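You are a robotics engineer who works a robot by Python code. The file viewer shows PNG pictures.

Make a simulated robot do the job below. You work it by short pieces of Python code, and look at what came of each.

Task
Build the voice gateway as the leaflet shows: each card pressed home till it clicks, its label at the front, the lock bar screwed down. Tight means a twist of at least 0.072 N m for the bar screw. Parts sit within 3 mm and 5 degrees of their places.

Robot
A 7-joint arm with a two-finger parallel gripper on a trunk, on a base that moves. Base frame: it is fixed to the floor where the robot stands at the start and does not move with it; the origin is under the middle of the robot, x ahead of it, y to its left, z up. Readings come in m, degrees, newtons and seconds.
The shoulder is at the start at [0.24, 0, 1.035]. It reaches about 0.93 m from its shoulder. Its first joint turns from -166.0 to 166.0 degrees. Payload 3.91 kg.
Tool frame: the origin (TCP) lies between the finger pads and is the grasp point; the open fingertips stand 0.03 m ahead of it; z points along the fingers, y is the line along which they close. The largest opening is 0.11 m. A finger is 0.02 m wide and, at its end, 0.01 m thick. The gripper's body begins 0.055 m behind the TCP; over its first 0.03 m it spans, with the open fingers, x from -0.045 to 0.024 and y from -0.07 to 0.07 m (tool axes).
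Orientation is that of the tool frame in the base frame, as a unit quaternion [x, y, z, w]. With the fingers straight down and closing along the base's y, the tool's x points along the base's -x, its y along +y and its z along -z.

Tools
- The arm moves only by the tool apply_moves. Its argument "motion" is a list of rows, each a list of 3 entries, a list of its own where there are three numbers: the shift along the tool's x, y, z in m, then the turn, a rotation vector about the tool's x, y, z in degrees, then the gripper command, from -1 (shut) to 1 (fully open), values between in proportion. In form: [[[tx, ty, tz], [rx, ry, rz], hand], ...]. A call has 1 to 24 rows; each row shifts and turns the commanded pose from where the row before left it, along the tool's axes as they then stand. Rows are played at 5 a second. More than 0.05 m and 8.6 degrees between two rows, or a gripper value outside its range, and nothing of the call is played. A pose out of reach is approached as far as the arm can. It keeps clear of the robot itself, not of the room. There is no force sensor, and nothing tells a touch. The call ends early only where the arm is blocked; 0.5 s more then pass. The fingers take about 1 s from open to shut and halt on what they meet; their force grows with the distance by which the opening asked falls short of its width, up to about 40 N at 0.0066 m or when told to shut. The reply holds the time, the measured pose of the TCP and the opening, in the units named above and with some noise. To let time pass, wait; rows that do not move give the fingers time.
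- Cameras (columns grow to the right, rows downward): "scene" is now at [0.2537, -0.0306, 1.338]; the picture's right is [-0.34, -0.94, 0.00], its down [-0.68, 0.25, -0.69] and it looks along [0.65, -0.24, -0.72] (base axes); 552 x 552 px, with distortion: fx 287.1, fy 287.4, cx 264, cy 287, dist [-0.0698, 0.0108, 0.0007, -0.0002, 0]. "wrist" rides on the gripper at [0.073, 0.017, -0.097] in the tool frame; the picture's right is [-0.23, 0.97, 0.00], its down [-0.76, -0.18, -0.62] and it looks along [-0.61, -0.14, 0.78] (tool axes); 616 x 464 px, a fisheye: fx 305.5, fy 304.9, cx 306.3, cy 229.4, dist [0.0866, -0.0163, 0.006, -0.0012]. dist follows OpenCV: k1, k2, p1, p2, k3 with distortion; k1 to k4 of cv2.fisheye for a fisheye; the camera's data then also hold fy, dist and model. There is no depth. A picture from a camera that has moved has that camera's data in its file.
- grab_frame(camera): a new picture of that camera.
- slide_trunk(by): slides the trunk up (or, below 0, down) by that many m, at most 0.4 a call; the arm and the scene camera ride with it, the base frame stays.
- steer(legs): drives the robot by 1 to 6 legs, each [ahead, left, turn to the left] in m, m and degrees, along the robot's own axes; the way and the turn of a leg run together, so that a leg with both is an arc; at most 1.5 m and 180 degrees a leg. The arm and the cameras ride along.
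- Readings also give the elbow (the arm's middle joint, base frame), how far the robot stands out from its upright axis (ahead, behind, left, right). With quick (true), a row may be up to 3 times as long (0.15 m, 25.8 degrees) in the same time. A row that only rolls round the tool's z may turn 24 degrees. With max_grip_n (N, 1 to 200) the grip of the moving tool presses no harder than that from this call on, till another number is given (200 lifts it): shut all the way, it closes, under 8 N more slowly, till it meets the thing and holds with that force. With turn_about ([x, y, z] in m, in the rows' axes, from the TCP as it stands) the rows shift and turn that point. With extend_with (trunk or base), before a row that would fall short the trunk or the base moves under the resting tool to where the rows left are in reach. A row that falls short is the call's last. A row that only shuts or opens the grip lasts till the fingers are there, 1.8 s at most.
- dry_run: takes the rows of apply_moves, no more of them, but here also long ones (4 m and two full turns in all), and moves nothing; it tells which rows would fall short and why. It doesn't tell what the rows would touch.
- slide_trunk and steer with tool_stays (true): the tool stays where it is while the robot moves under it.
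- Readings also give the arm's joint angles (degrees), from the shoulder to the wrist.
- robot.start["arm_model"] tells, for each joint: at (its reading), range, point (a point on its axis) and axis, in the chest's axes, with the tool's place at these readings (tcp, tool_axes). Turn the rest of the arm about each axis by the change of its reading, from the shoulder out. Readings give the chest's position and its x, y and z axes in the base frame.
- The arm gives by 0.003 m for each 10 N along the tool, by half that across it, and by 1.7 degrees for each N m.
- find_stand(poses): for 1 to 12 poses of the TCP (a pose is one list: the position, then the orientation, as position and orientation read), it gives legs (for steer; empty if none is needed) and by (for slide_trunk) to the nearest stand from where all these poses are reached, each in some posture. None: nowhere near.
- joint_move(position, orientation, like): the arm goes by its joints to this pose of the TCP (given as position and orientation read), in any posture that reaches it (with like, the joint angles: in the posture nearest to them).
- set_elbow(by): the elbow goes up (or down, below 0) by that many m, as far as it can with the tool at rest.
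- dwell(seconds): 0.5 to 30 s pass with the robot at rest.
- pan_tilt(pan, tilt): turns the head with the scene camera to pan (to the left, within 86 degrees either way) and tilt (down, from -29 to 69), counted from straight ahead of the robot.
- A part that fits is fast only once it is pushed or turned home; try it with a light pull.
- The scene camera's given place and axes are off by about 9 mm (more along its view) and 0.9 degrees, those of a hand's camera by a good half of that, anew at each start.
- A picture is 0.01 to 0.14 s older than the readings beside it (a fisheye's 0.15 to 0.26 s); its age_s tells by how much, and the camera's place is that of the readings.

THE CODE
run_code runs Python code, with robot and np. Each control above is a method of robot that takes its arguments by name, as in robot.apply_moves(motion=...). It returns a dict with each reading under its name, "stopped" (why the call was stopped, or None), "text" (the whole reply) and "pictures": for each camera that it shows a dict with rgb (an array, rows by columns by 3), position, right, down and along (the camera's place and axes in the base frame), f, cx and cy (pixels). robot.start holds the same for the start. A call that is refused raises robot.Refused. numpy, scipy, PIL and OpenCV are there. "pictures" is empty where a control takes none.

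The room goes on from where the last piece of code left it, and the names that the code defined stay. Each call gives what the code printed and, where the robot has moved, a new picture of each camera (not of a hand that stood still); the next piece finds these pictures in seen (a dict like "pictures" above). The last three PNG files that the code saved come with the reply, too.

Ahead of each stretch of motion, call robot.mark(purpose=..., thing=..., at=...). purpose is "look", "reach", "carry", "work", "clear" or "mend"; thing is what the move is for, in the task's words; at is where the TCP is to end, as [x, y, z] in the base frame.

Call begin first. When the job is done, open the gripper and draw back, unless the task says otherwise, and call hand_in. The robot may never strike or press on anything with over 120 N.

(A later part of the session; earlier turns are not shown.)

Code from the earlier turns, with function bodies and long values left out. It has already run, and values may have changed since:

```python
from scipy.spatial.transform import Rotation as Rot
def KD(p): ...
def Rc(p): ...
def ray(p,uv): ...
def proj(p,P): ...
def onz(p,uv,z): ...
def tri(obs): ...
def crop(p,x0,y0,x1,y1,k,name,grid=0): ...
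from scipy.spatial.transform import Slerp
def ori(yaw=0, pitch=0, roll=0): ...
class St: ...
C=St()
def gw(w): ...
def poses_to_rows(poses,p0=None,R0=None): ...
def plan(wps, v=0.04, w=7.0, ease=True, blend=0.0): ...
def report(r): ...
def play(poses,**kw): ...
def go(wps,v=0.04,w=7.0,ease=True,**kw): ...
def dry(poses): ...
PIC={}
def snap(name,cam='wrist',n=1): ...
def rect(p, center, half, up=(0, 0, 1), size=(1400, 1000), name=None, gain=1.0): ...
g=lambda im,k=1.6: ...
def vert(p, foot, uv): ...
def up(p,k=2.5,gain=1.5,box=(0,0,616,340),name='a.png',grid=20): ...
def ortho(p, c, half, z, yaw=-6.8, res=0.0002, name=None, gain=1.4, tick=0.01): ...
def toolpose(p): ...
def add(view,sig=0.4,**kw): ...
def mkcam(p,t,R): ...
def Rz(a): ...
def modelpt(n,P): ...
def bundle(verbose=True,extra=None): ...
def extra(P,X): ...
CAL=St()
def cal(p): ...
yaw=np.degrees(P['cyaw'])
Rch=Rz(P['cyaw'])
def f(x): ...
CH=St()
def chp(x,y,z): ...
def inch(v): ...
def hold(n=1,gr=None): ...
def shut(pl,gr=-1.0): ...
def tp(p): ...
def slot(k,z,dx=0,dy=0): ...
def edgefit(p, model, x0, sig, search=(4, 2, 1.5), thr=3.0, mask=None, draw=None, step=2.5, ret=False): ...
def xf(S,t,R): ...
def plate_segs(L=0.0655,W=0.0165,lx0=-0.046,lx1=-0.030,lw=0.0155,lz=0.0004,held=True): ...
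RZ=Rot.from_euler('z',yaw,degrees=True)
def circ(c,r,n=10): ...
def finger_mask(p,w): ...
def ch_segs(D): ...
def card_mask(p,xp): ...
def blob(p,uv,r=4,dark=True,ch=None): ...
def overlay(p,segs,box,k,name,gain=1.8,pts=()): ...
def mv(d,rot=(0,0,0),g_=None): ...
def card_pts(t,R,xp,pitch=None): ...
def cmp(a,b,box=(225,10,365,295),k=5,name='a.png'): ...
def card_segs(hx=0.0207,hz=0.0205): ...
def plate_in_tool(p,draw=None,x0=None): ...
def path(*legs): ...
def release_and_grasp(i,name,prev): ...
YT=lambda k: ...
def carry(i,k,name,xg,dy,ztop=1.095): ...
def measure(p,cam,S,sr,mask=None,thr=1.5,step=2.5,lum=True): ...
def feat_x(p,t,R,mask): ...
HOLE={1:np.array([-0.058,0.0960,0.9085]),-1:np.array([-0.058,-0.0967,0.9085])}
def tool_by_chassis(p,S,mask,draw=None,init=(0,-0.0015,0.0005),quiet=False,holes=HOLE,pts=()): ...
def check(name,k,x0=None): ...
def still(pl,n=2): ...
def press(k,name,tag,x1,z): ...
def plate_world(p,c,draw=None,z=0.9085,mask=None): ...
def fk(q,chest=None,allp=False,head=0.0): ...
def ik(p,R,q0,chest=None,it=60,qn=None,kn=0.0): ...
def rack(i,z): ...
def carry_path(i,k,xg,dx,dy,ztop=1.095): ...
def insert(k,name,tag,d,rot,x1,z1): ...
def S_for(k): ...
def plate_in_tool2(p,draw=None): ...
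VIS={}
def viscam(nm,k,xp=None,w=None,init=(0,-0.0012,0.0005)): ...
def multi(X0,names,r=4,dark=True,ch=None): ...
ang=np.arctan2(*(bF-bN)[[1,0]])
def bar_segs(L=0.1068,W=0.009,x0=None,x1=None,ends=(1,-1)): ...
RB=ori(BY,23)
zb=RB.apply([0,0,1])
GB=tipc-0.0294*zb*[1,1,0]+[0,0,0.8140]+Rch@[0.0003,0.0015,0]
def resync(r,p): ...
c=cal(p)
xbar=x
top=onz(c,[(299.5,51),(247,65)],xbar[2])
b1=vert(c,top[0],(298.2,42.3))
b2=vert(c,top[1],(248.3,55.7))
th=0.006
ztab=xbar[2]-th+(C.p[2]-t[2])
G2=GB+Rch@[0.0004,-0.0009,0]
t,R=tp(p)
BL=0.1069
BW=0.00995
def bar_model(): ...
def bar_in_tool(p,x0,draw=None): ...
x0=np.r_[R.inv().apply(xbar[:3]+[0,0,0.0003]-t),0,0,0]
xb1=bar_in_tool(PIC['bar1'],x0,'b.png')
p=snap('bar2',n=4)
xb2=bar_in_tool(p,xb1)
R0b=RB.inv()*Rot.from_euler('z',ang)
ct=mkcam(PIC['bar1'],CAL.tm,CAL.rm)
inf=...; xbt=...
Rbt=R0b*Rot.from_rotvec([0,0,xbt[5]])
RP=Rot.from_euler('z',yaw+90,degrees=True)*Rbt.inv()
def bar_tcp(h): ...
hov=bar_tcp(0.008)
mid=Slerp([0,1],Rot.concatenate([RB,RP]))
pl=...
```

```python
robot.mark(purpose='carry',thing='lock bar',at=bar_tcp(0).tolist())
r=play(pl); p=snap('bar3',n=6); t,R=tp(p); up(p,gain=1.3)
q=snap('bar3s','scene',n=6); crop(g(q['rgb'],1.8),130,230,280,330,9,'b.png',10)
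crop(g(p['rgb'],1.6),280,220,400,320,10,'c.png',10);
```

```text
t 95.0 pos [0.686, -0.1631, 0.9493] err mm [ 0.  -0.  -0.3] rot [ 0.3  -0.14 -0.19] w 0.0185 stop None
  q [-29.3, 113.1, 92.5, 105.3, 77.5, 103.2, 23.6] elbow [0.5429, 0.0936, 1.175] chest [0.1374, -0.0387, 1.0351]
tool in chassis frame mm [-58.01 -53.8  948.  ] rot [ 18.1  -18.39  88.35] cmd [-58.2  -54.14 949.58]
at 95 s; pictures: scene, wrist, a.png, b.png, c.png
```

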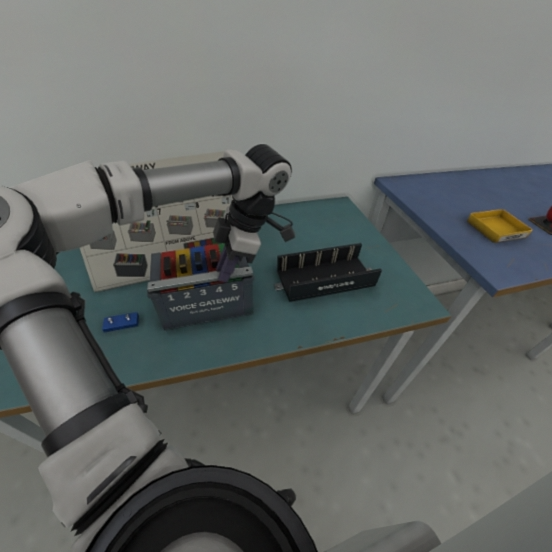

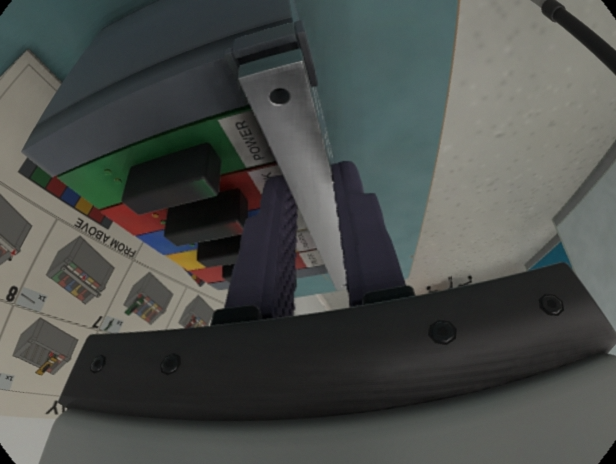

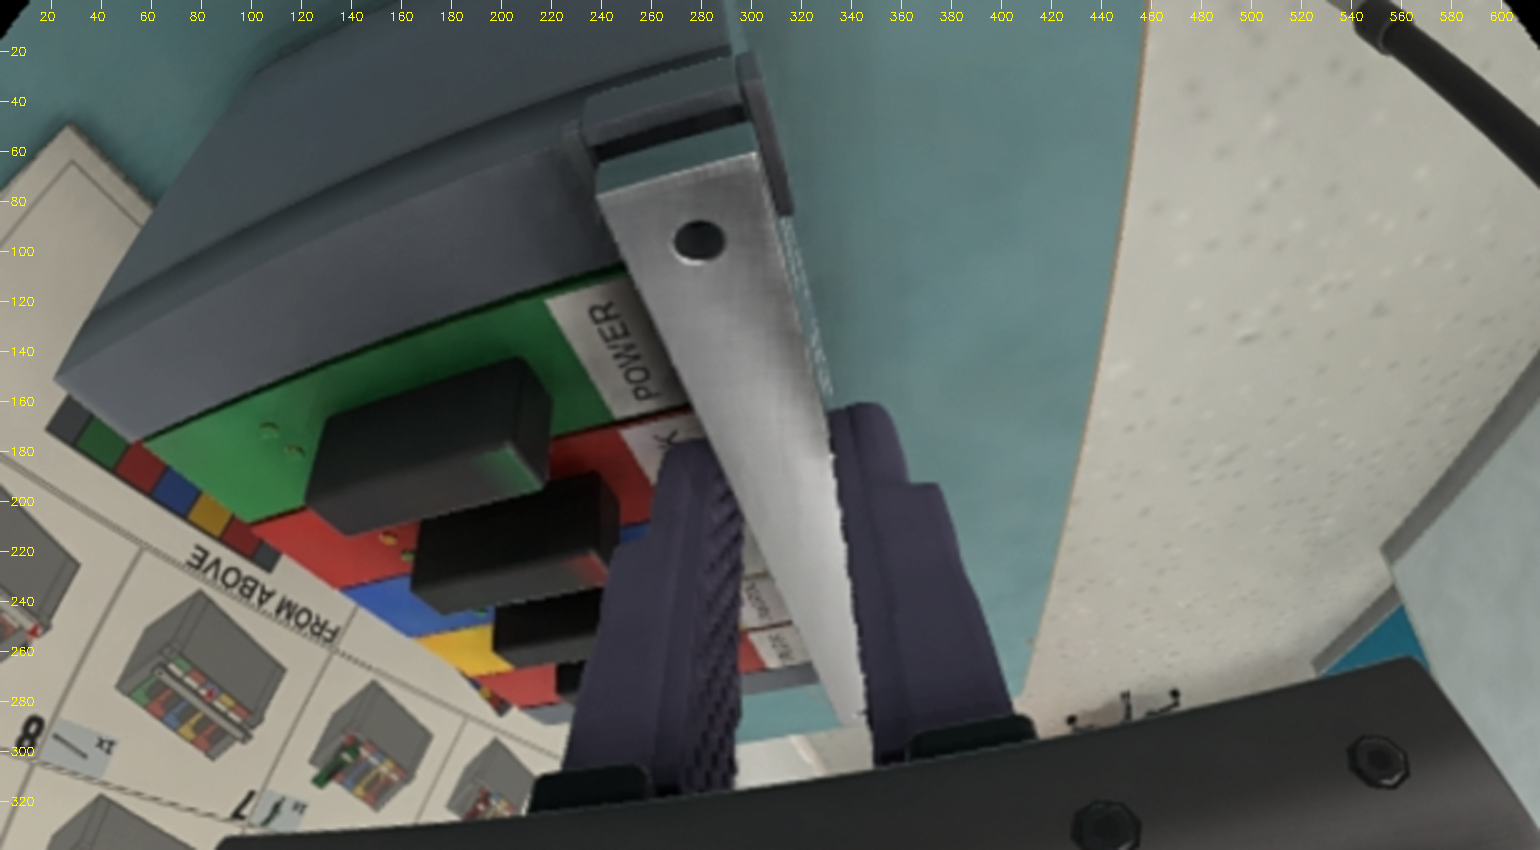

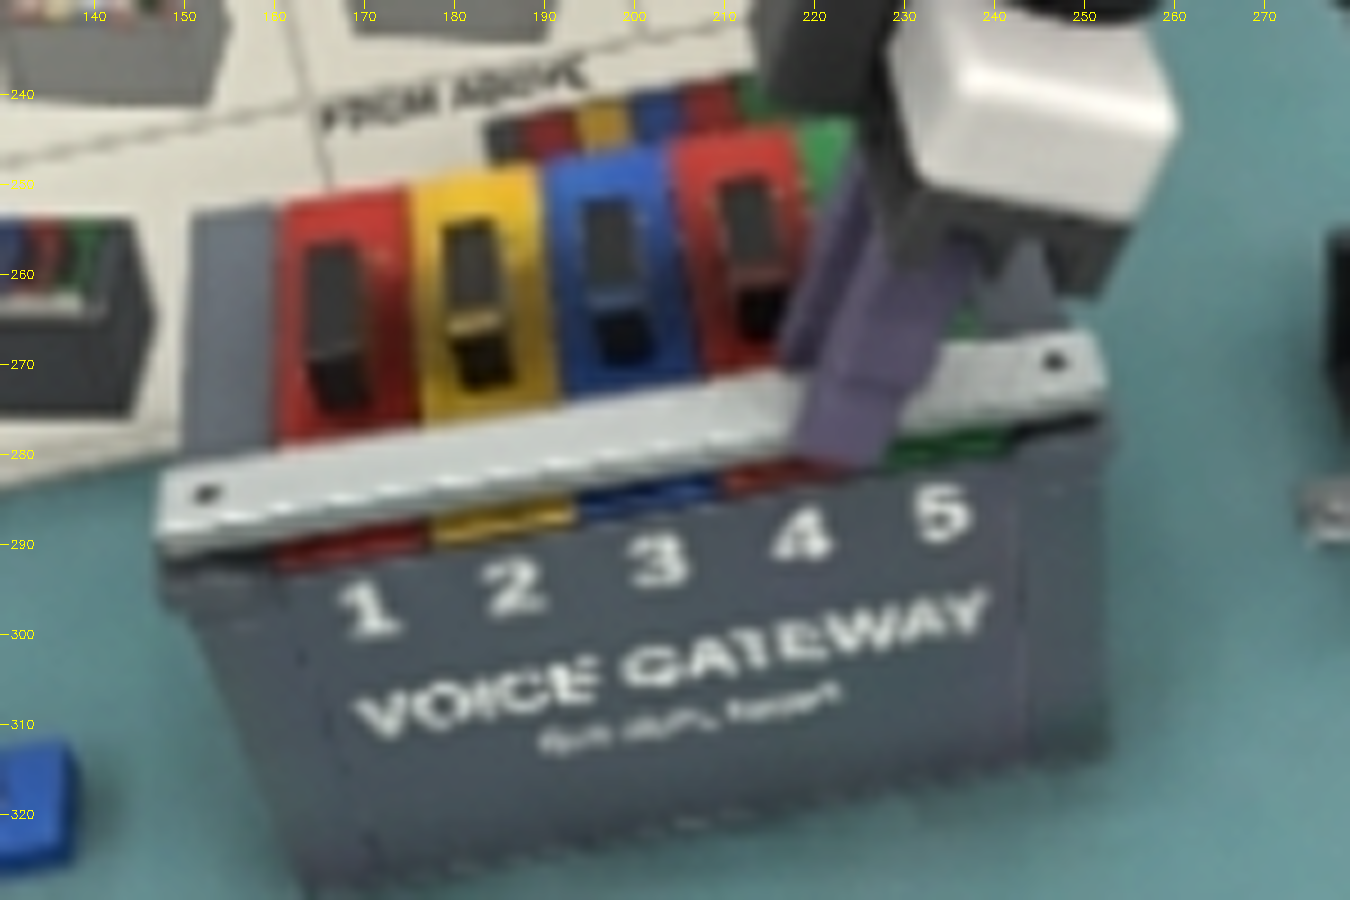

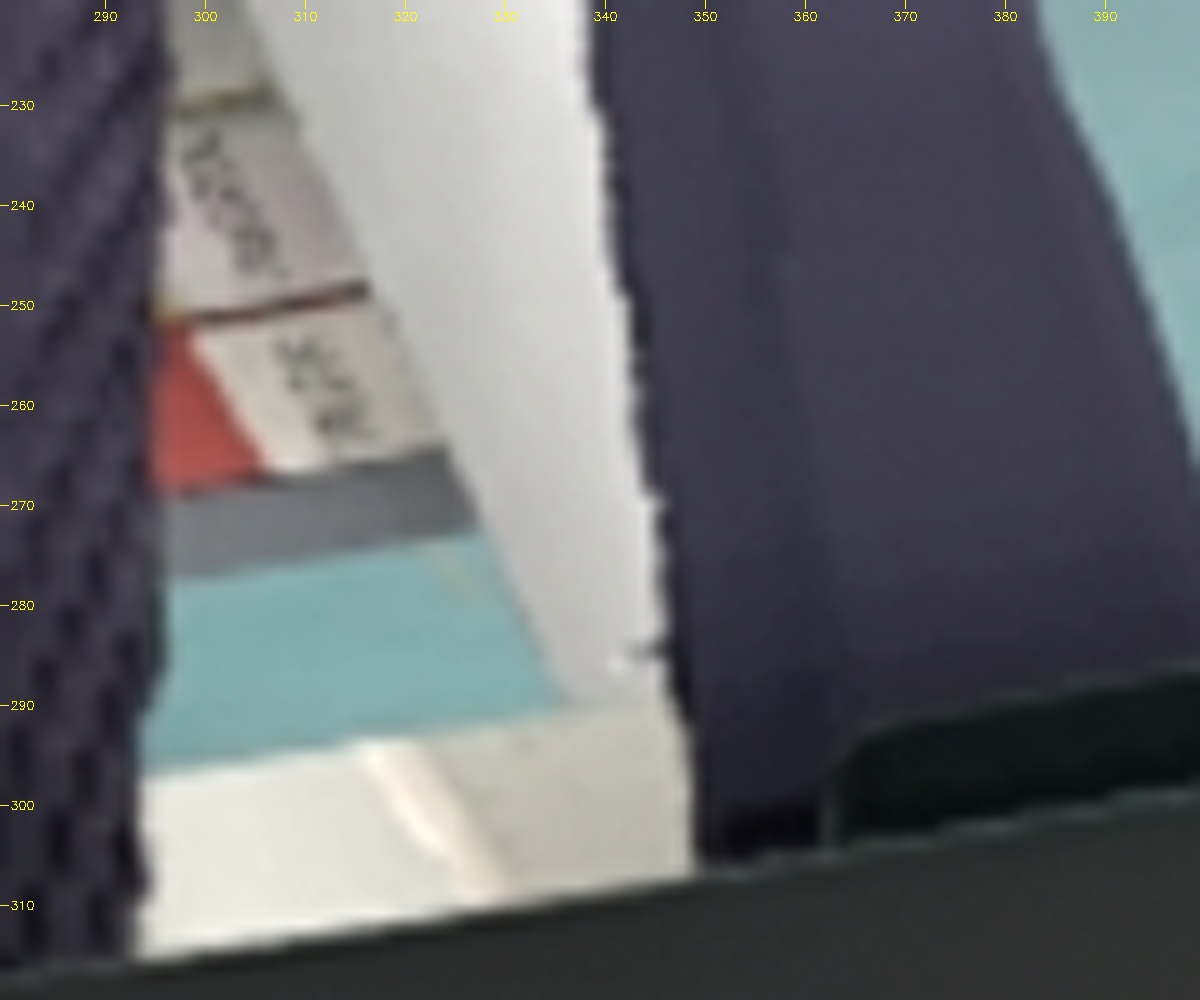

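```python
def S_bar():
    E=[[(-0.0295,-0.083,.9088),(-0.0295,-0.054,.9088)],[(-0.0294,-0.049,.9088),(-0.0294,-0.030,.9088)],[(-0.0292,0.054,.9088),(-0.0292,0.080,.9088)],
       [(-0.038,-0.0859,.9085),(0.062,-0.0859,.9085)],   # inner edge of right wall
       [(-0.040,0.1071,.9085),(-0.024,0.1071,.9085)],    # outer edge of left wall
       [(0.0677,-0.106,.9085),(0.0677,-0.088,.9085)],
       [(0.0652,-0.083,.9085),(0.0652,-0.054,.9085)],[(0.0652,-0.049,.9085),(0.0652,-0.02,.9085)],[(0.0652,0.02,.9085),(0.0652,0.048,.9085)],
       [(-0.044,-0.0841,.9088),(-0.031,-0.0841,.9088)],[(-0.044,-0.0533,.9088),(-0.031,-0.0533,.9088)],[(-0.040,0.0823,.9088),(-0.031,0.0823,.9088)],[(-0.040,0.0513,.9088),(-0.031,0.0513,.9088)]]
    return xf(E,CH.o,RZ)
def bar_state(p,draw=None,xb=None,init=(0,-0.0012,0.0005)):
    m=finger_mask(p,0.018)>0
    t,R=tool_by_chassis(p,S_bar(),m,holes={},init=init); cam=mkcam(p,t+R.apply(CAL.tm),R*CAL.rm)
    xb=xbt if xb is None else xb; Rb=R*R0b*Rot.from_rotvec(xb[3:]); o=t+R.apply(xb[:3])
    print('tool',(inch(t)*1e3).round(2),'rot err',(CH.R.T@(R*RP.inv()).as_rotvec(degrees=True)).round(2),'cmd',(inch(C.p)*1e3).round(2))
    ends=[inch(o+Rb.apply([e*0.09635,0,0]))*1e3 for e in(-1,1)]; print('bar holes (top)',np.round(ends,2).tolist(),'aim',[HOLE[-1]*1e3,HOLE[1]*1e3])
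    if draw: overlay(cam,np.r_[S_bar(),xf(bar_model(),o,Rb),xf([[(-0.0475,-0.1075,.9125),(-0.0685,-0.1075,.9125)],[(-0.0475,-0.1075,.9125),(-0.0475,-0.09,.9125)],[(-0.0685,-0.1075,.9125),(-0.0685,-0.09,.9125)]],CH.o,RZ)],(10,10,360,300),4,draw,1.6)
    return cam,ends
cam,ends=bar_state(PIC['bar3'],'a.png')
xb3=bar_in_tool(PIC['bar3'],xb2)
crop(g(PIC['bar3']['rgb'],2.4),215,10,330,115,11,'b.png',10);
```

```text
shift mm [-0.98 -2.07  0.45] deg [ 0.22 -0.27  0.52] n 189 med 0.48 [0.16, -0.74, 0.77, -0.34, -0.6, 0.55, -0.02, -0.82, 0.43, 0.08, 0.56, 0.14] holes None
tool [-58.73 -55.97 948.45] rot err [ 0.52 -0.36  0.31] cmd [-58.2  -54.14 949.58]
bar holes (top) [[-58.15, -96.79, 922.25], [-59.19, 95.89, 924.1]] aim [array([-58. , -96.7, 908.5]), array([-58. ,  96. , 908.5])]
bar in tool mm [-40.46  -0.16  46.68] deg [0.   0.51 0.14] sd [0.1  0.06 0.2 ] [0.16 0.12 0.04] 161 0.13 [0.06, 0.02, 0.83, -0.0, 0.45]
at 95 s; pictures: a.png, b.png
```

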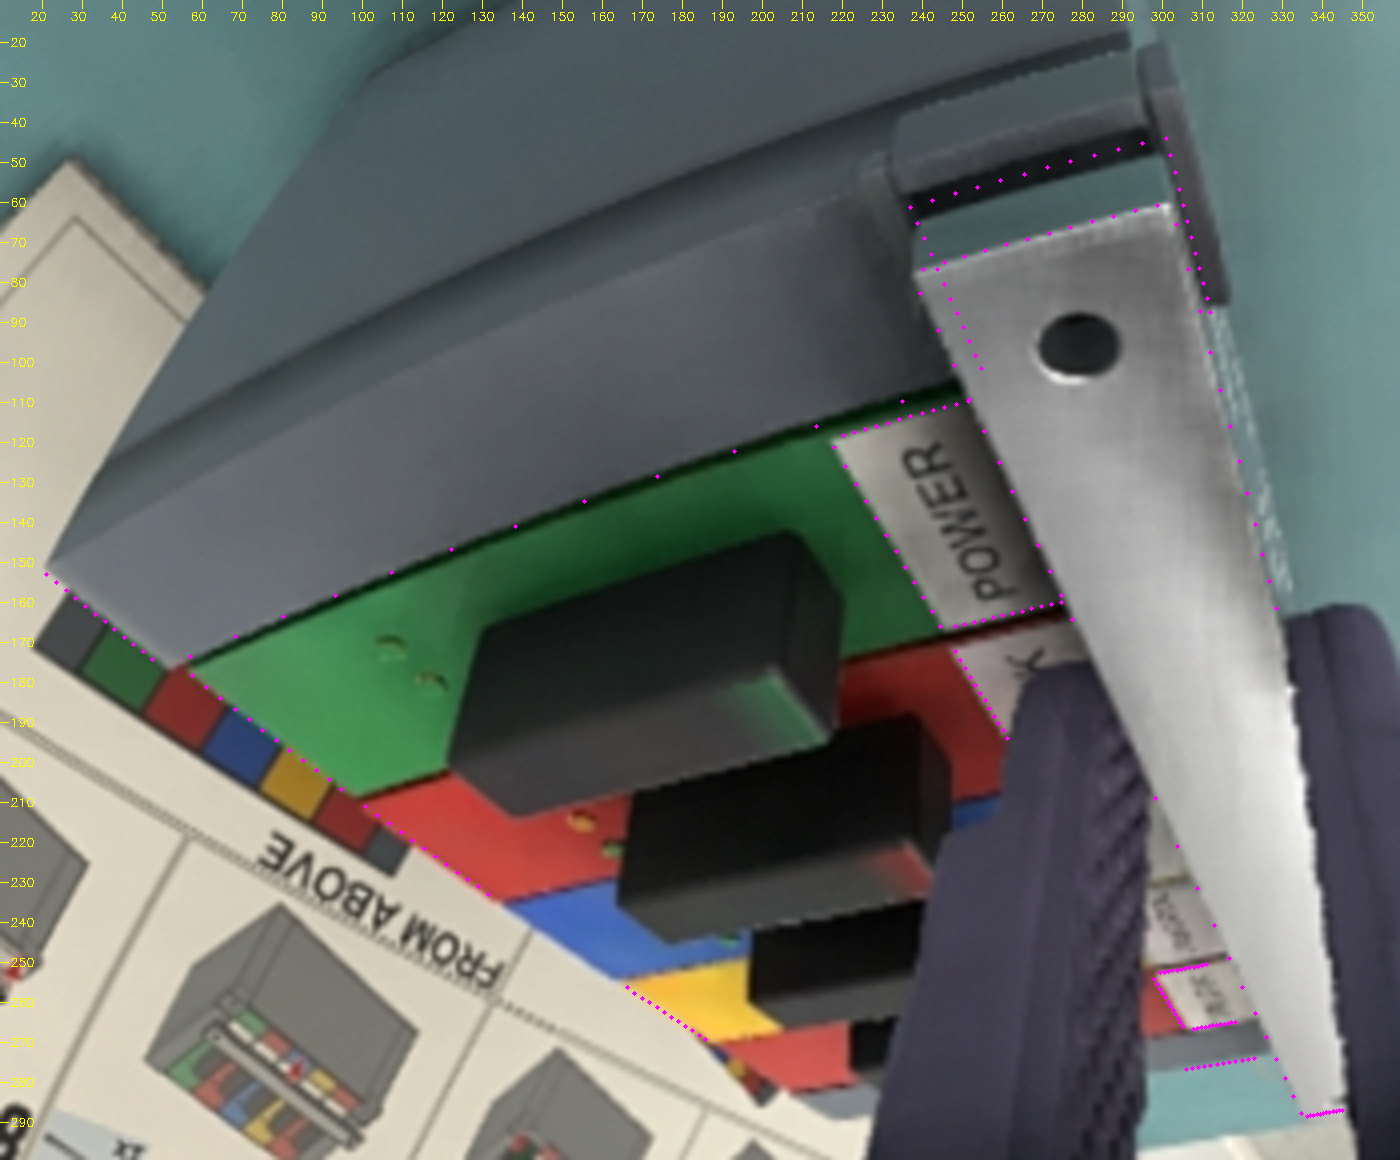

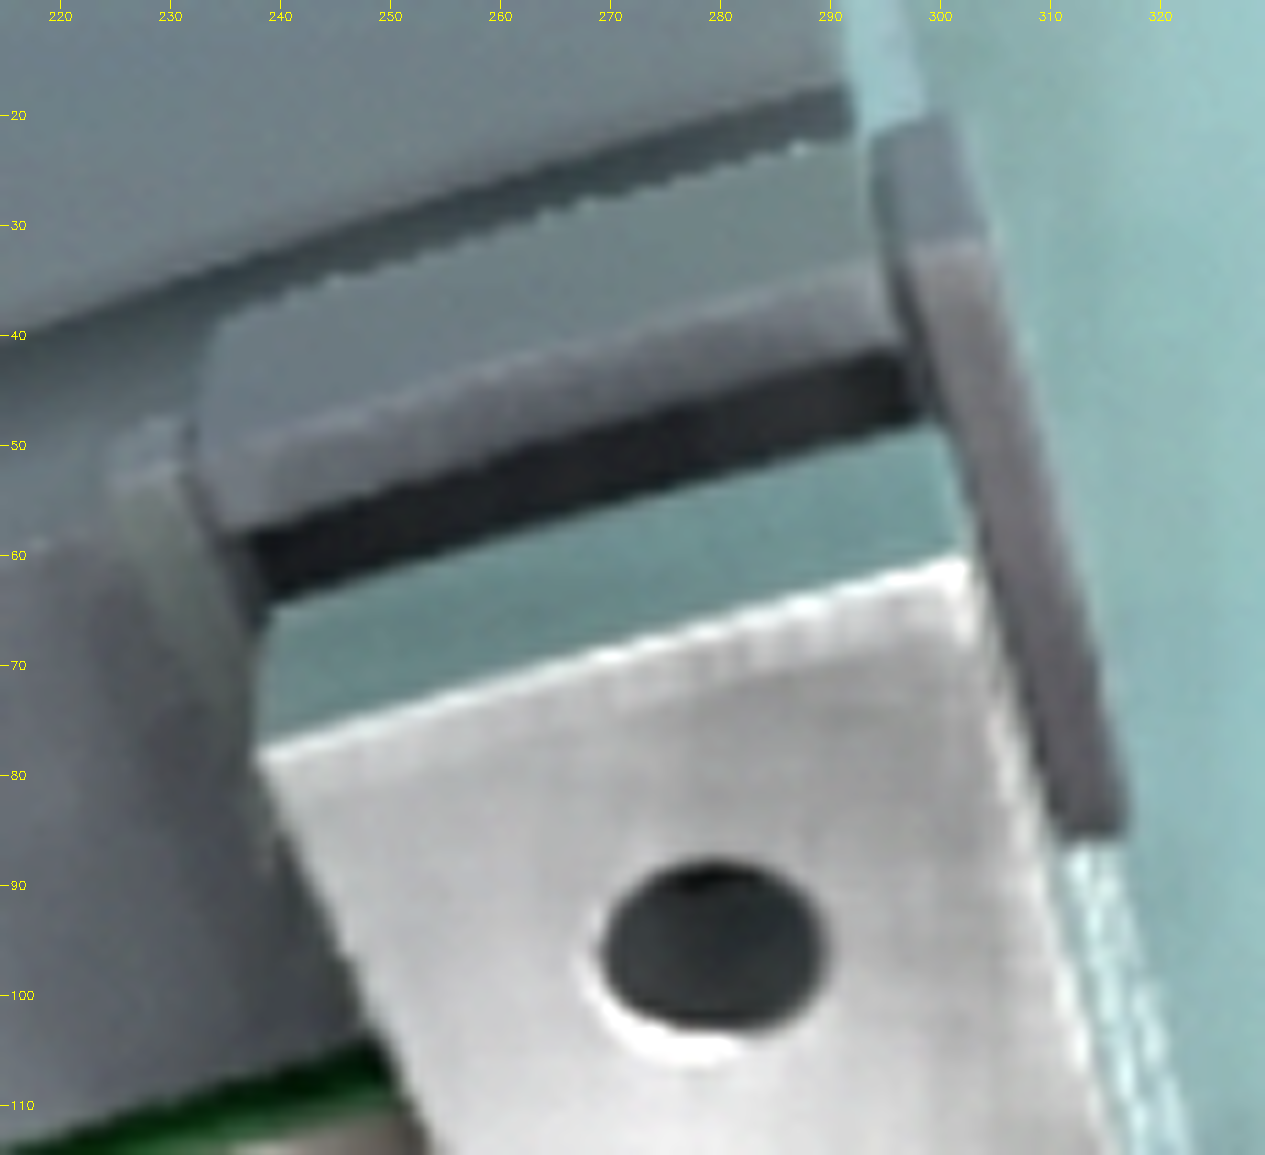

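```python
n4=VIS['n4']; o4=lambda x,y: proj(n4,chp(-0.055+x*1e-3,-0.097+y*1e-3,0.9085))
for nm,uv,xy in [('front in,out-end',(296.7,33),(-13.7,-15.2)),('front out,out-end',(304,31.5),(-16.6,-15.2)),('front in,in-end',(310.5,85.5),(-13.7,6.5)),('front out,in-end',(317,85),(-16.6,6.5)),('rear in,out-end',(231,51.5),(7.8,-15.3)),('rear out,out-end',(225,53.5),(10.6,-15.3))]:
    Xn,e=tri([(cam,uv),(n4,o4(*xy))]); print(nm,(inch(Xn)*1e3).round(2),e)
for z in(0.911,0.912,0.913):
    print(z,'end wall inner top: now',(inch(onz(cam,(265,49),z))*1e3).round(2),' n4',(inch(onz(n4,o4(-3,-12.7),z))*1e3).round(2))
for z in(0.9145,0.9155,0.9165): print(z,'bar bottom edge',(inch(onz(cam,(270,55.7),z))*1e3).round(2),'top edge',(inch(onz(cam,(270,68.7),z+0.0068))*1e3).round(2))
p=PIC['bar3']; t,R=cam['position']-0,None
tt,RR=tool_by_chassis(p,S_bar(),finger_mask(p,0.018)>0,holes={},init=(0,-0.0012,0.0005),quiet=True); Rb=RR*R0b*Rot.from_rotvec(xbt[3:]); o=tt+RR.apply(xbt[:3])
I,T,M,nr=measure(p,cam,xf(bar_model()[:3],o,Rb),2.5,None,3)
n_=Rb.apply([0,0,1]); d_=ray(cam,M); Q=cam['position']+d_*(((o-cam['position'])@n_)/(d_@n_))[:,None]; Q=np.array([inch(v) for v in Q])*1e3
for i in range(3):
    q=Q[I==i]; print(i,[q[j:j+8].mean(0).round(2).tolist() for j in range(0,len(q)-4,8)])
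I,T,M,nr=measure(p,cam,S_bar()[:3],2.5,finger_mask(p,0.018)>0,3); Q=np.array([inch(v) for v in onz(cam,M,0.9088)])*1e3
print([np.median(Q[I==i],0).round(2).tolist() for i in range(3)])
```

```text
front in,out-end [ -68.37 -110.93  911.25] [array([ 1.1, -0.2]), array([0.3, 0.8])]
front out,out-end [ -70.93 -110.89  911.36] [array([ 2. , -0.4]), array([0.6, 1.5])]
front in,in-end [-68.38 -89.85 910.81] [array([ 0.9, -0.2]), array([0.3, 0.9])]
front out,in-end [-70.94 -89.73 911.23] [array([ 1.7, -0.3]), array([0.5, 1.6])]
rear in,out-end [ -47.25 -110.99  911.51] [array([ 1.5, -0.5]), array([0.3, 1.2])]
rear out,out-end [ -44.84 -110.94  911.48] [array([ 0.5, -0.2]), array([0.1, 0.4])]
0.911 end wall inner top: now [ -57.08 -108.18  911.  ]  n4 [ -58.24 -108.59  911.  ]
0.912 end wall inner top: now [ -57.24 -108.69  912.  ]  n4 [ -58.34 -108.14  912.  ]
0.913 end wall inner top: now [ -57.4 -109.2  913. ]  n4 [ -58.43 -107.69  913.  ]
0.9145 bar bottom edge [ -58.41 -107.25  914.5 ] top edge [ -58.18 -106.71  921.3 ]
0.9155 bar bottom edge [ -58.57 -107.79  915.5 ] top edge [ -58.35 -107.3   922.3 ]
0.9165 bar bottom edge [ -58.72 -108.33  916.5 ] top edge [ -58.52 -107.89  923.3 ]
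0 [[-48.13, -100.72, 922.28], [-48.26, -91.62, 922.36], [-48.41, -82.52, 922.45], [-48.46, -73.41, 922.54]]
1 [[-48.98, -10.85, 923.14], [-49.33, 20.51, 923.44], [-49.37, 52.05, 923.74], [-49.77, 83.34, 924.04]]
2 [[-68.36, -100.8, 922.15], [-68.22, -91.59, 922.24], [-68.13, -81.36, 922.34], [-68.58, -70.88, 922.43], [-68.49, -63.39, 922.51]]
[[-29.57, -68.54, 908.8], [-28.99, -43.14, 908.8], [-29.88, 71.59, 908.8]]
at 95 s; pictures: none, as the robot has not moved
```

```python
def bar_line(p):
    m=finger_mask(p,0.018)>0
    tt,RR=tool_by_chassis(p,S_bar(),m,holes={},init=(-0.0005,-0.0018,0.0005),quiet=True); cam=mkcam(p,tt+RR.apply(CAL.tm),RR*CAL.rm); Rb=RR*R0b*Rot.from_rotvec(xbt[3:]); o=tt+RR.apply(xbt[:3])
    print('tool',(inch(tt)*1e3).round(2),'rot err',(CH.R.T@(RR*RP.inv()).as_rotvec(degrees=True)).round(2),'cmd',(inch(C.p)*1e3).round(2),(CH.R.T@(C.R*RP.inv()).as_rotvec(degrees=True)).round(2))
    print('holes',np.round([inch(o+Rb.apply([e*0.09635,0,0]))*1e3 for e in(-1,1)],2).tolist())
    I,T,M,nr=measure(p,cam,S_bar()[:3],2.5,m,3); Q=np.array([inch(v) for v in onz(cam,M,0.9088)])*1e3
    print('labels',[np.median(Q[I==i],0).round(2).tolist() for i in range(3)]); return cam
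d=np.abs(PIC['bar3']['rgb'][75:115,262:298].astype(float)-PIC['bar2']['rgb'][75:115,262:298])
print(blob(PIC['bar1'],(279.5,96),13),blob(PIC['bar2'],(279.5,96),13),blob(PIC['bar3'],(279.5,96),13))
robot.mark(purpose='carry',thing='lock bar',at=bar_tcp(0).tolist())
r=play(still(plan([mv((0.5,0.1,-3.6),(-0.35,0,-0.28))],v=0.002),2))
p=snap('bar4',n=6); cam=bar_line(p); print(blob(p,(279.5,96),13))
crop(g(p['rgb'],2.4),215,10,330,115,9,'b.png',10); crop(g(p['rgb'],1.6),280,230,370,310,10,'c.png',10);
```

```text
[278.4508  94.251 ] [278.7836  95.7155] [279.6979  95.3545]
t 95.9 pos [0.6859, -0.1639, 0.9442] err mm [-0.6 -0.8 -1.8] rot [-0.01  0.02  0.13] w 0.0185 stop None
  q [-29.6, 112.7, 92.5, 105.5, 77.6, 102.7, 23.6] elbow [0.5453, 0.0946, 1.1732] chest [0.1374, -0.0387, 1.0351]
tool [-58.35 -55.51 943.93] rot err [-0.02 -0.31  0.21] cmd [-57.7  -54.04 945.98] [-0.35 -0.   -0.28]
holes [[-57.86, -96.58, 918.12], [-58.58, 96.12, 918.16]]
labels [[-29.52, -68.5, 908.8], [-28.89, -45.92, 908.8], [-29.57, 69.14, 908.8]]
[279.7604  95.3158]
at 96 s; pictures: scene, wrist, b.png, c.png
```

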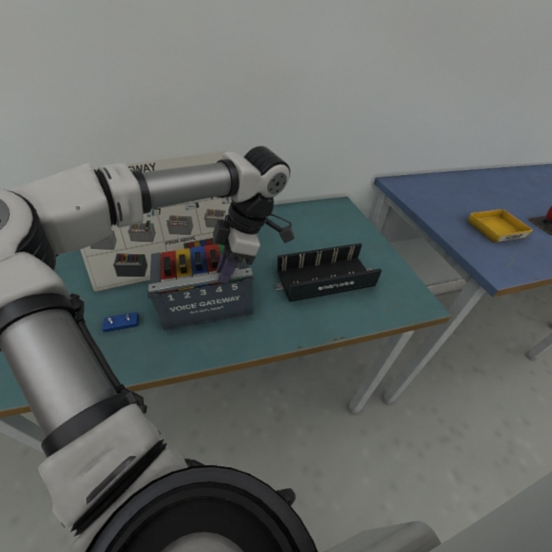

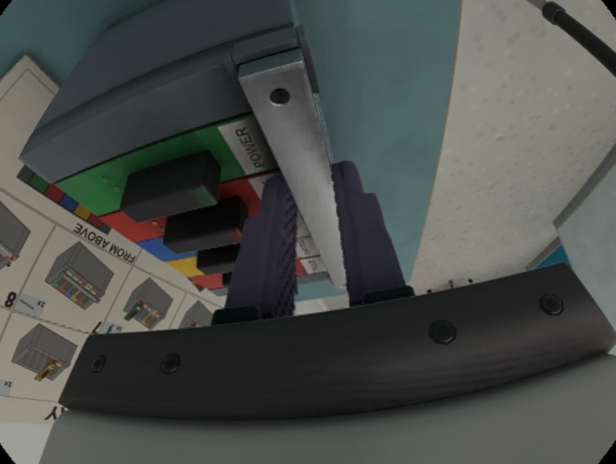

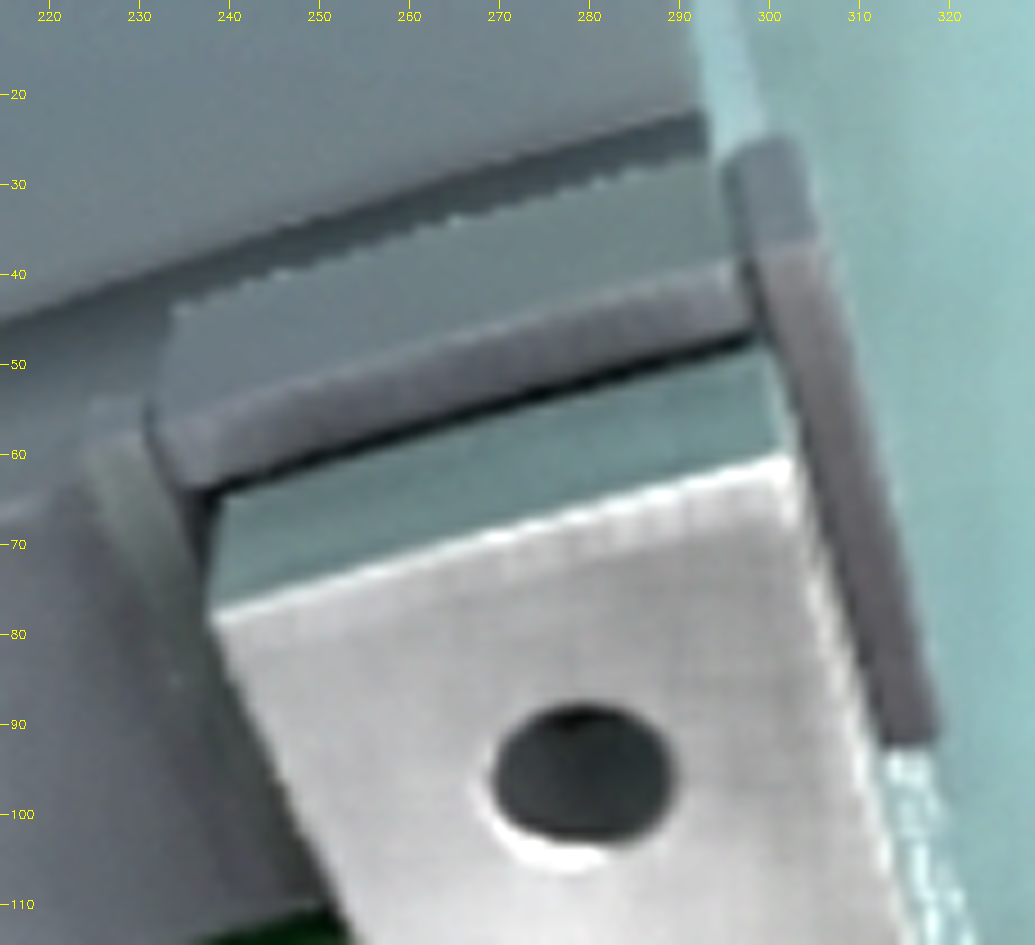

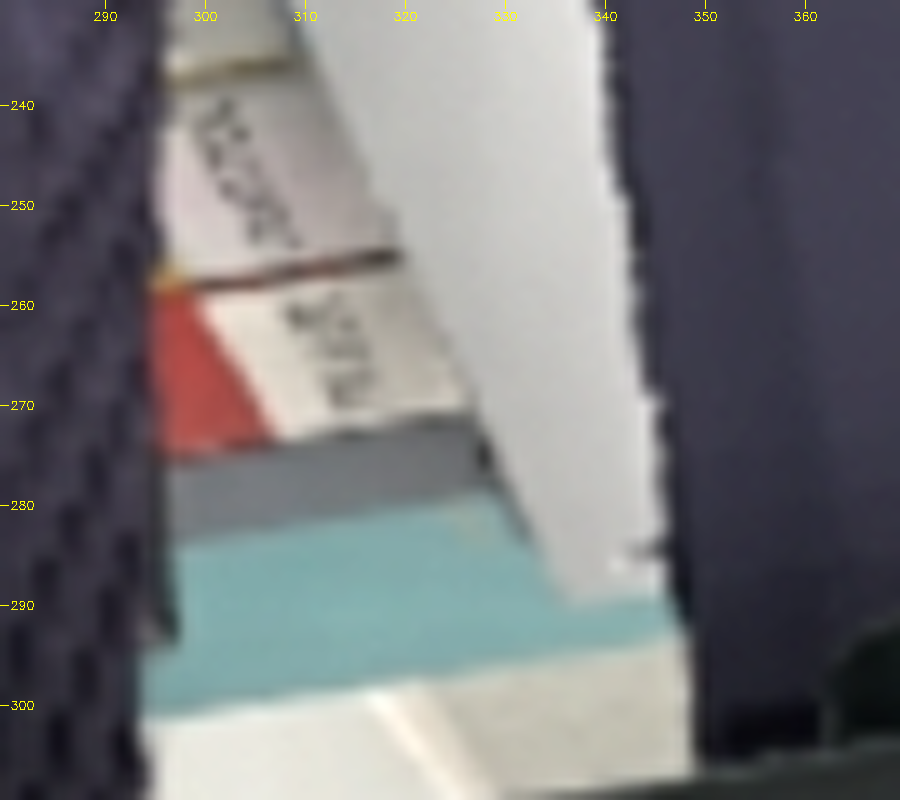

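```python
r=play(still(plan([mv((0,0,-3.4))],v=0.0012),2))
p=snap('bar5',n=6); cam=bar_line(p); print(blob(p,(279.5,96),13))
crop(g(p['rgb'],2.4),215,10,330,115,9,'b.png',10); cmp(PIC['bar4'],p,(280,230,370,310),8,'c.png')
q=snap('bar5s','scene',n=8); crop(g(q['rgb'],1.8),135,255,265,315,11,'a.png',10);
```

```text
t 97.2 pos [0.6866, -0.1627, 0.9437] err mm [0.1 0.4 1.1] rot [-0.26 -0.04  0.11] w 0.0185 stop None
  q [-29.6, 112.4, 92.7, 105.4, 77.8, 102.4, 23.6] elbow [0.5453, 0.0928, 1.1722] chest [0.1372, -0.0386, 1.0352]
tool [-57.63 -55.53 942.53] rot err [-0.34 -0.24  0.13] cmd [-57.7  -54.04 942.58] [-0.35 -0.   -0.28]
holes [[-57.23, -96.74, 916.94], [-57.68, 95.96, 915.91]]
labels [[-29.52, -68.51, 908.8], [-28.87, -46.86, 908.8], [-29.48, 69.28, 908.8]]
[279.7433  95.3225]
at 97 s; pictures: scene, wrist, b.png, c.png, a.png
```

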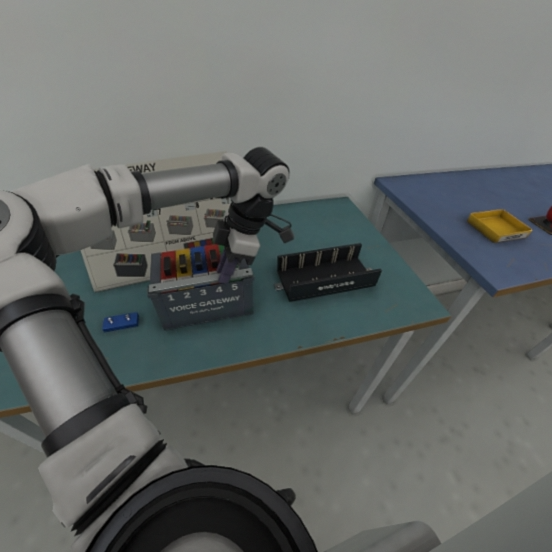

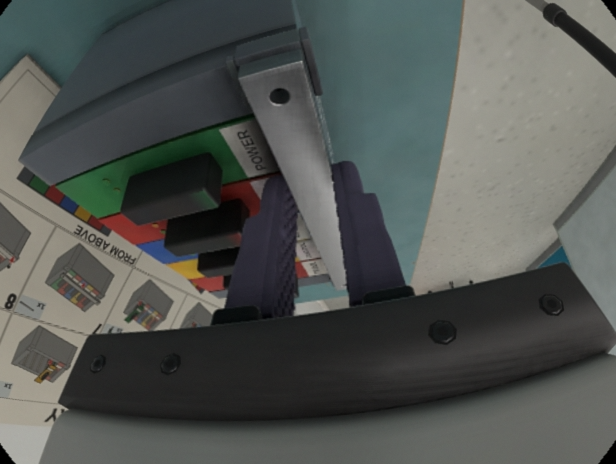

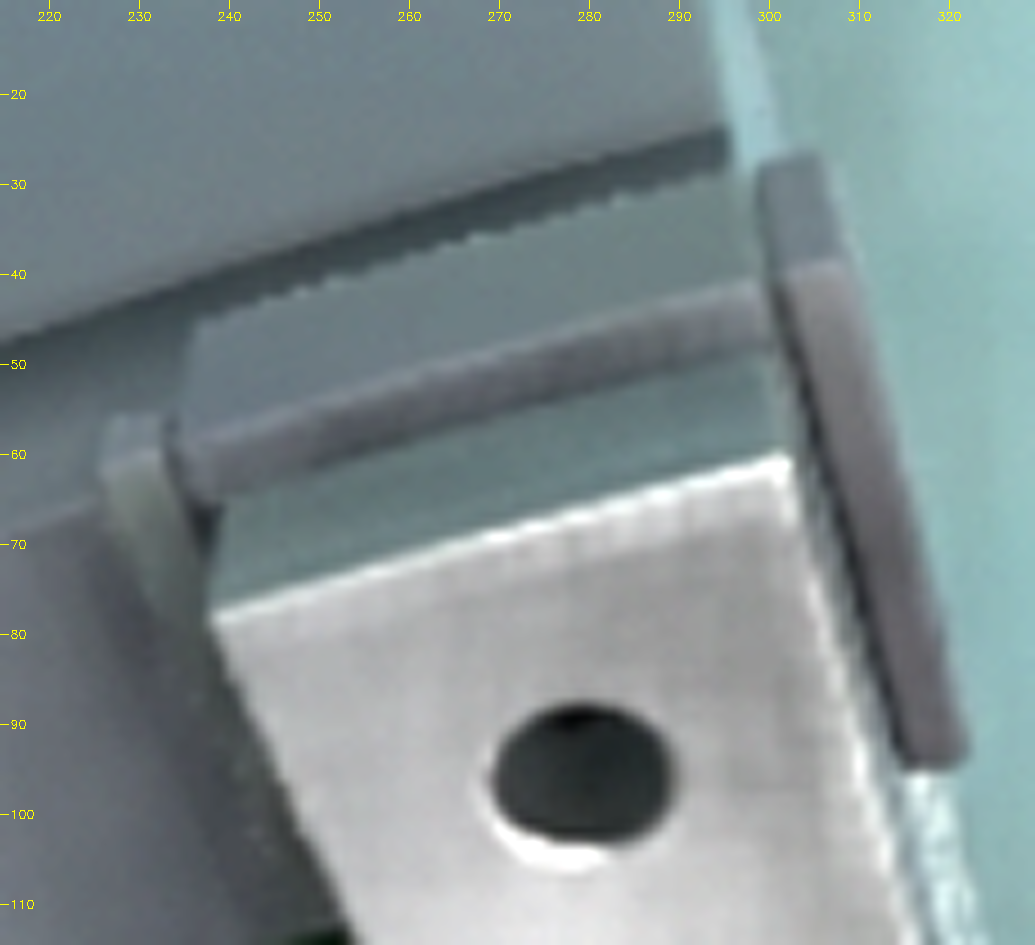

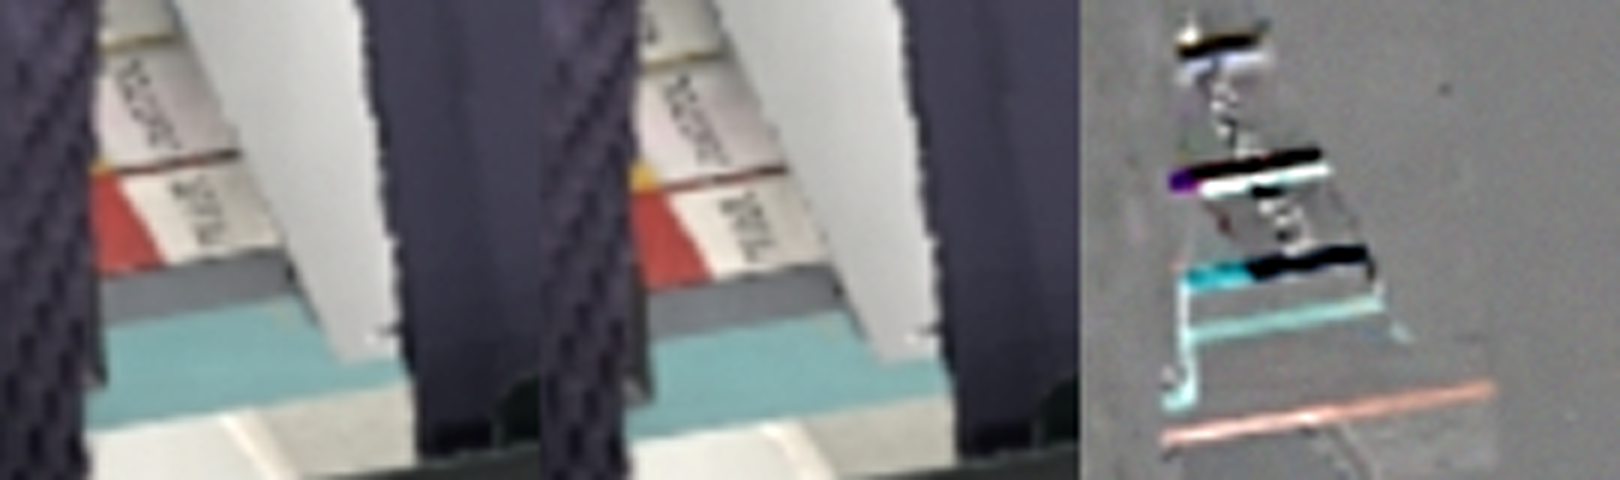

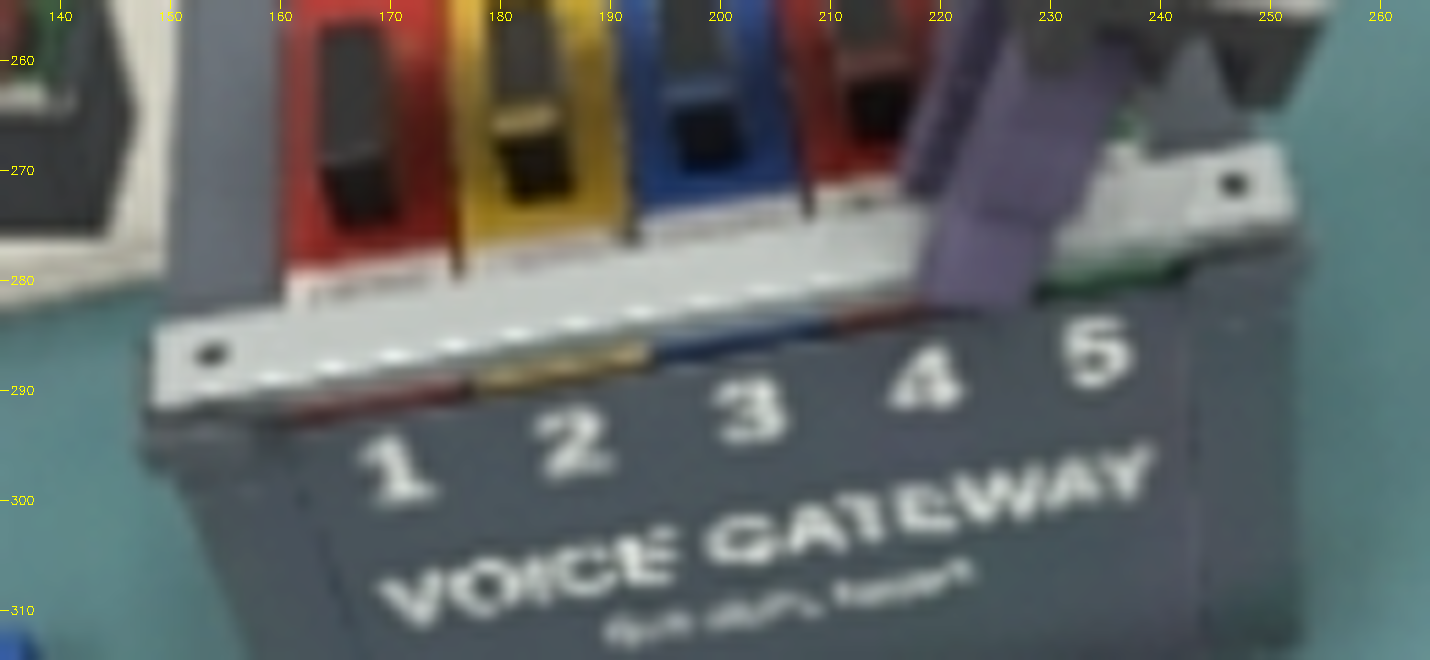

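```python
r=play(still(plan([mv((-0.7,0,-0.4)),mv((-0.7,0,-2.0),(0.1,0,0))],v=0.001,ease=False),2))
p=snap('bar6',n=6); cam=bar_line(p); print(blob(p,(279.5,96),13))
crop(g(p['rgb'],2.4),215,10,330,115,9,'b.png',10); cmp(PIC['bar5'],p,(280,230,370,310),8,'c.png')
```

```text
t 98.3 pos [0.6861, -0.1626, 0.9432] err mm [0.3 0.4 2.6] rot [-0.53 -0.04  0.19] w 0.0185 stop None
  q [-29.7, 112.4, 92.6, 105.6, 77.8, 102.2, 23.5] elbow [0.5452, 0.096, 1.1719] chest [0.1371, -0.0387, 1.0352]
tool [-58.08 -55.5  941.87] rot err [-0.55 -0.34  0.22] cmd [-58.4  -54.04 940.58] [-0.25  0.   -0.28]
holes [[-57.57, -96.8, 916.45], [-58.31, 95.89, 914.69]]
labels [[-29.54, -68.47, 908.8], [-28.83, -46.84, 908.8], [-29.47, 69.36, 908.8]]
[279.7799  95.8127]
at 98 s; pictures: scene, wrist, b.png, c.png
```

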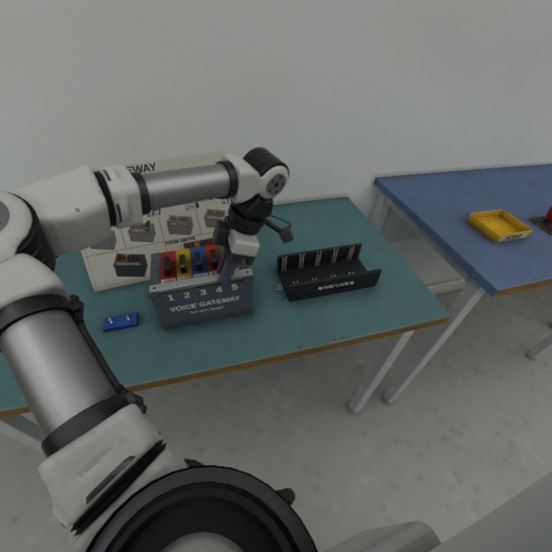

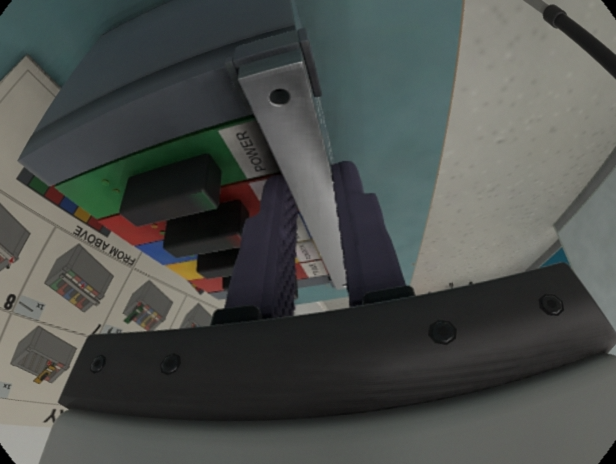

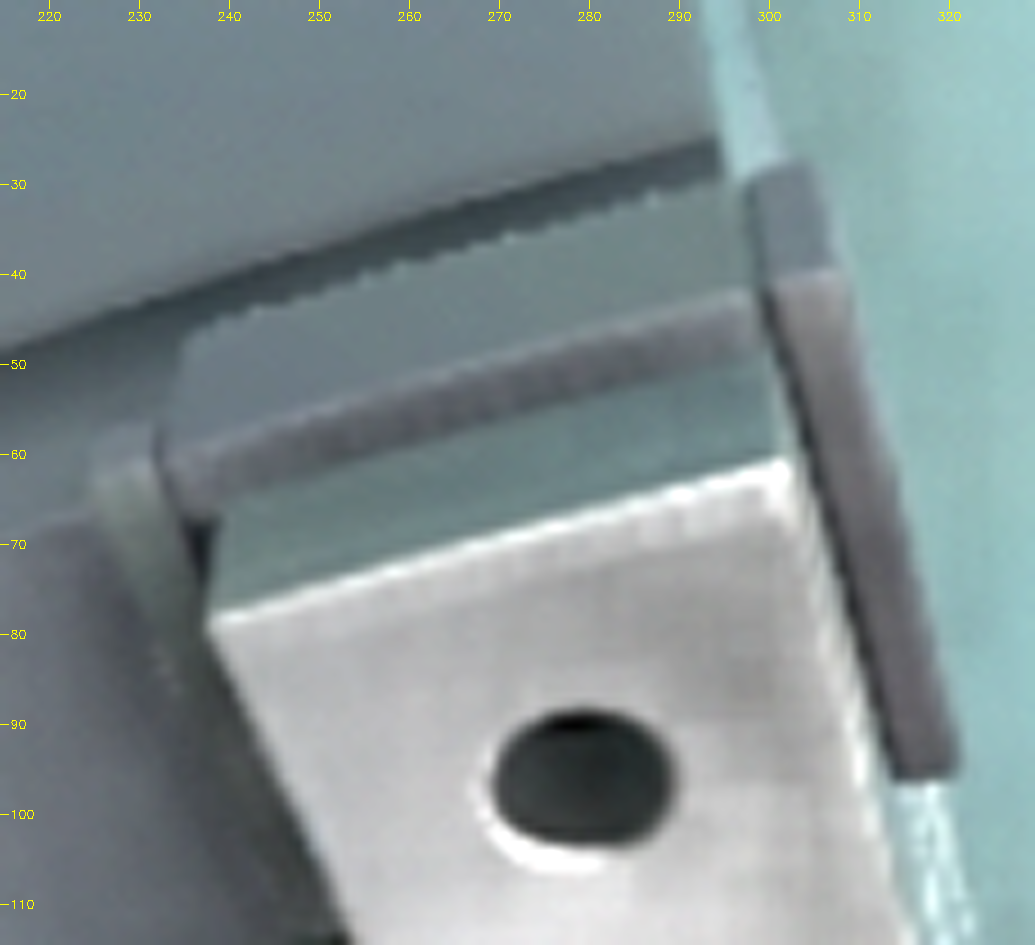

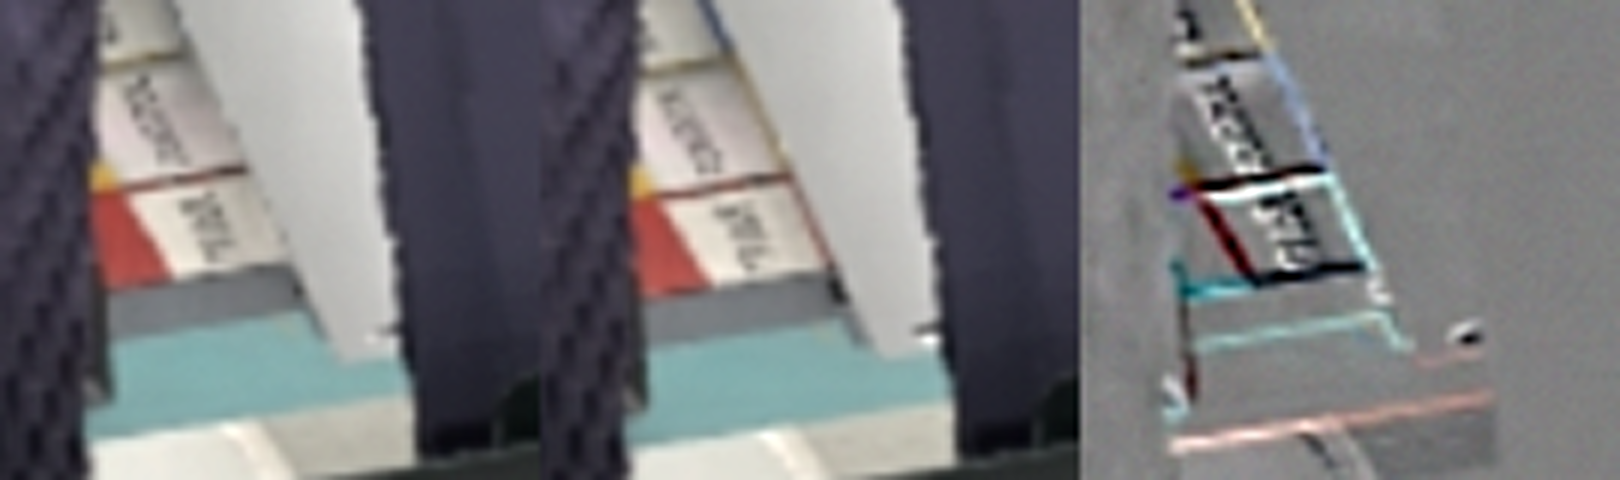

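```python
robot.mark(purpose='mend',thing='lock bar',at=mv((0,1.3,0))[0].tolist())
r=play(still(plan([mv((0,0.7,1.0)),mv((0,1.4,1.0)),mv((0,1.3,-0.3))],v=0.001,ease=False),2))
p=snap('bar7',n=6); cam=bar_line(p); print(blob(p,(279.5,96),13))
crop(g(p['rgb'],2.4),215,10,330,115,9,'b.png',10); cmp(PIC['bar6'],p,(280,230,370,310),8,'c.png')
```

```text
t 99.6 pos [0.6861, -0.1619, 0.9425] err mm [ 0.1 -0.2  2.2] rot [-0.46 -0.12  0.18] w 0.0185 stop None
  q [-29.8, 112.4, 92.6, 105.7, 77.9, 102.2, 23.4] elbow [0.5452, 0.096, 1.1719] chest [0.1371, -0.0387, 1.0353]
tool [-58.21 -55.06 941.95] rot err [-0.53 -0.44  0.23] cmd [-58.4  -52.74 940.28] [-0.25  0.   -0.28]
holes [[-57.65, -96.36, 916.51], [-58.43, 96.33, 914.82]]
labels [[-29.49, -68.49, 908.8], [-28.85, -46.85, 908.8], [-29.39, 69.42, 908.8]]
[279.8216  95.9497]
at 100 s; pictures: scene, wrist, b.png, c.png
```

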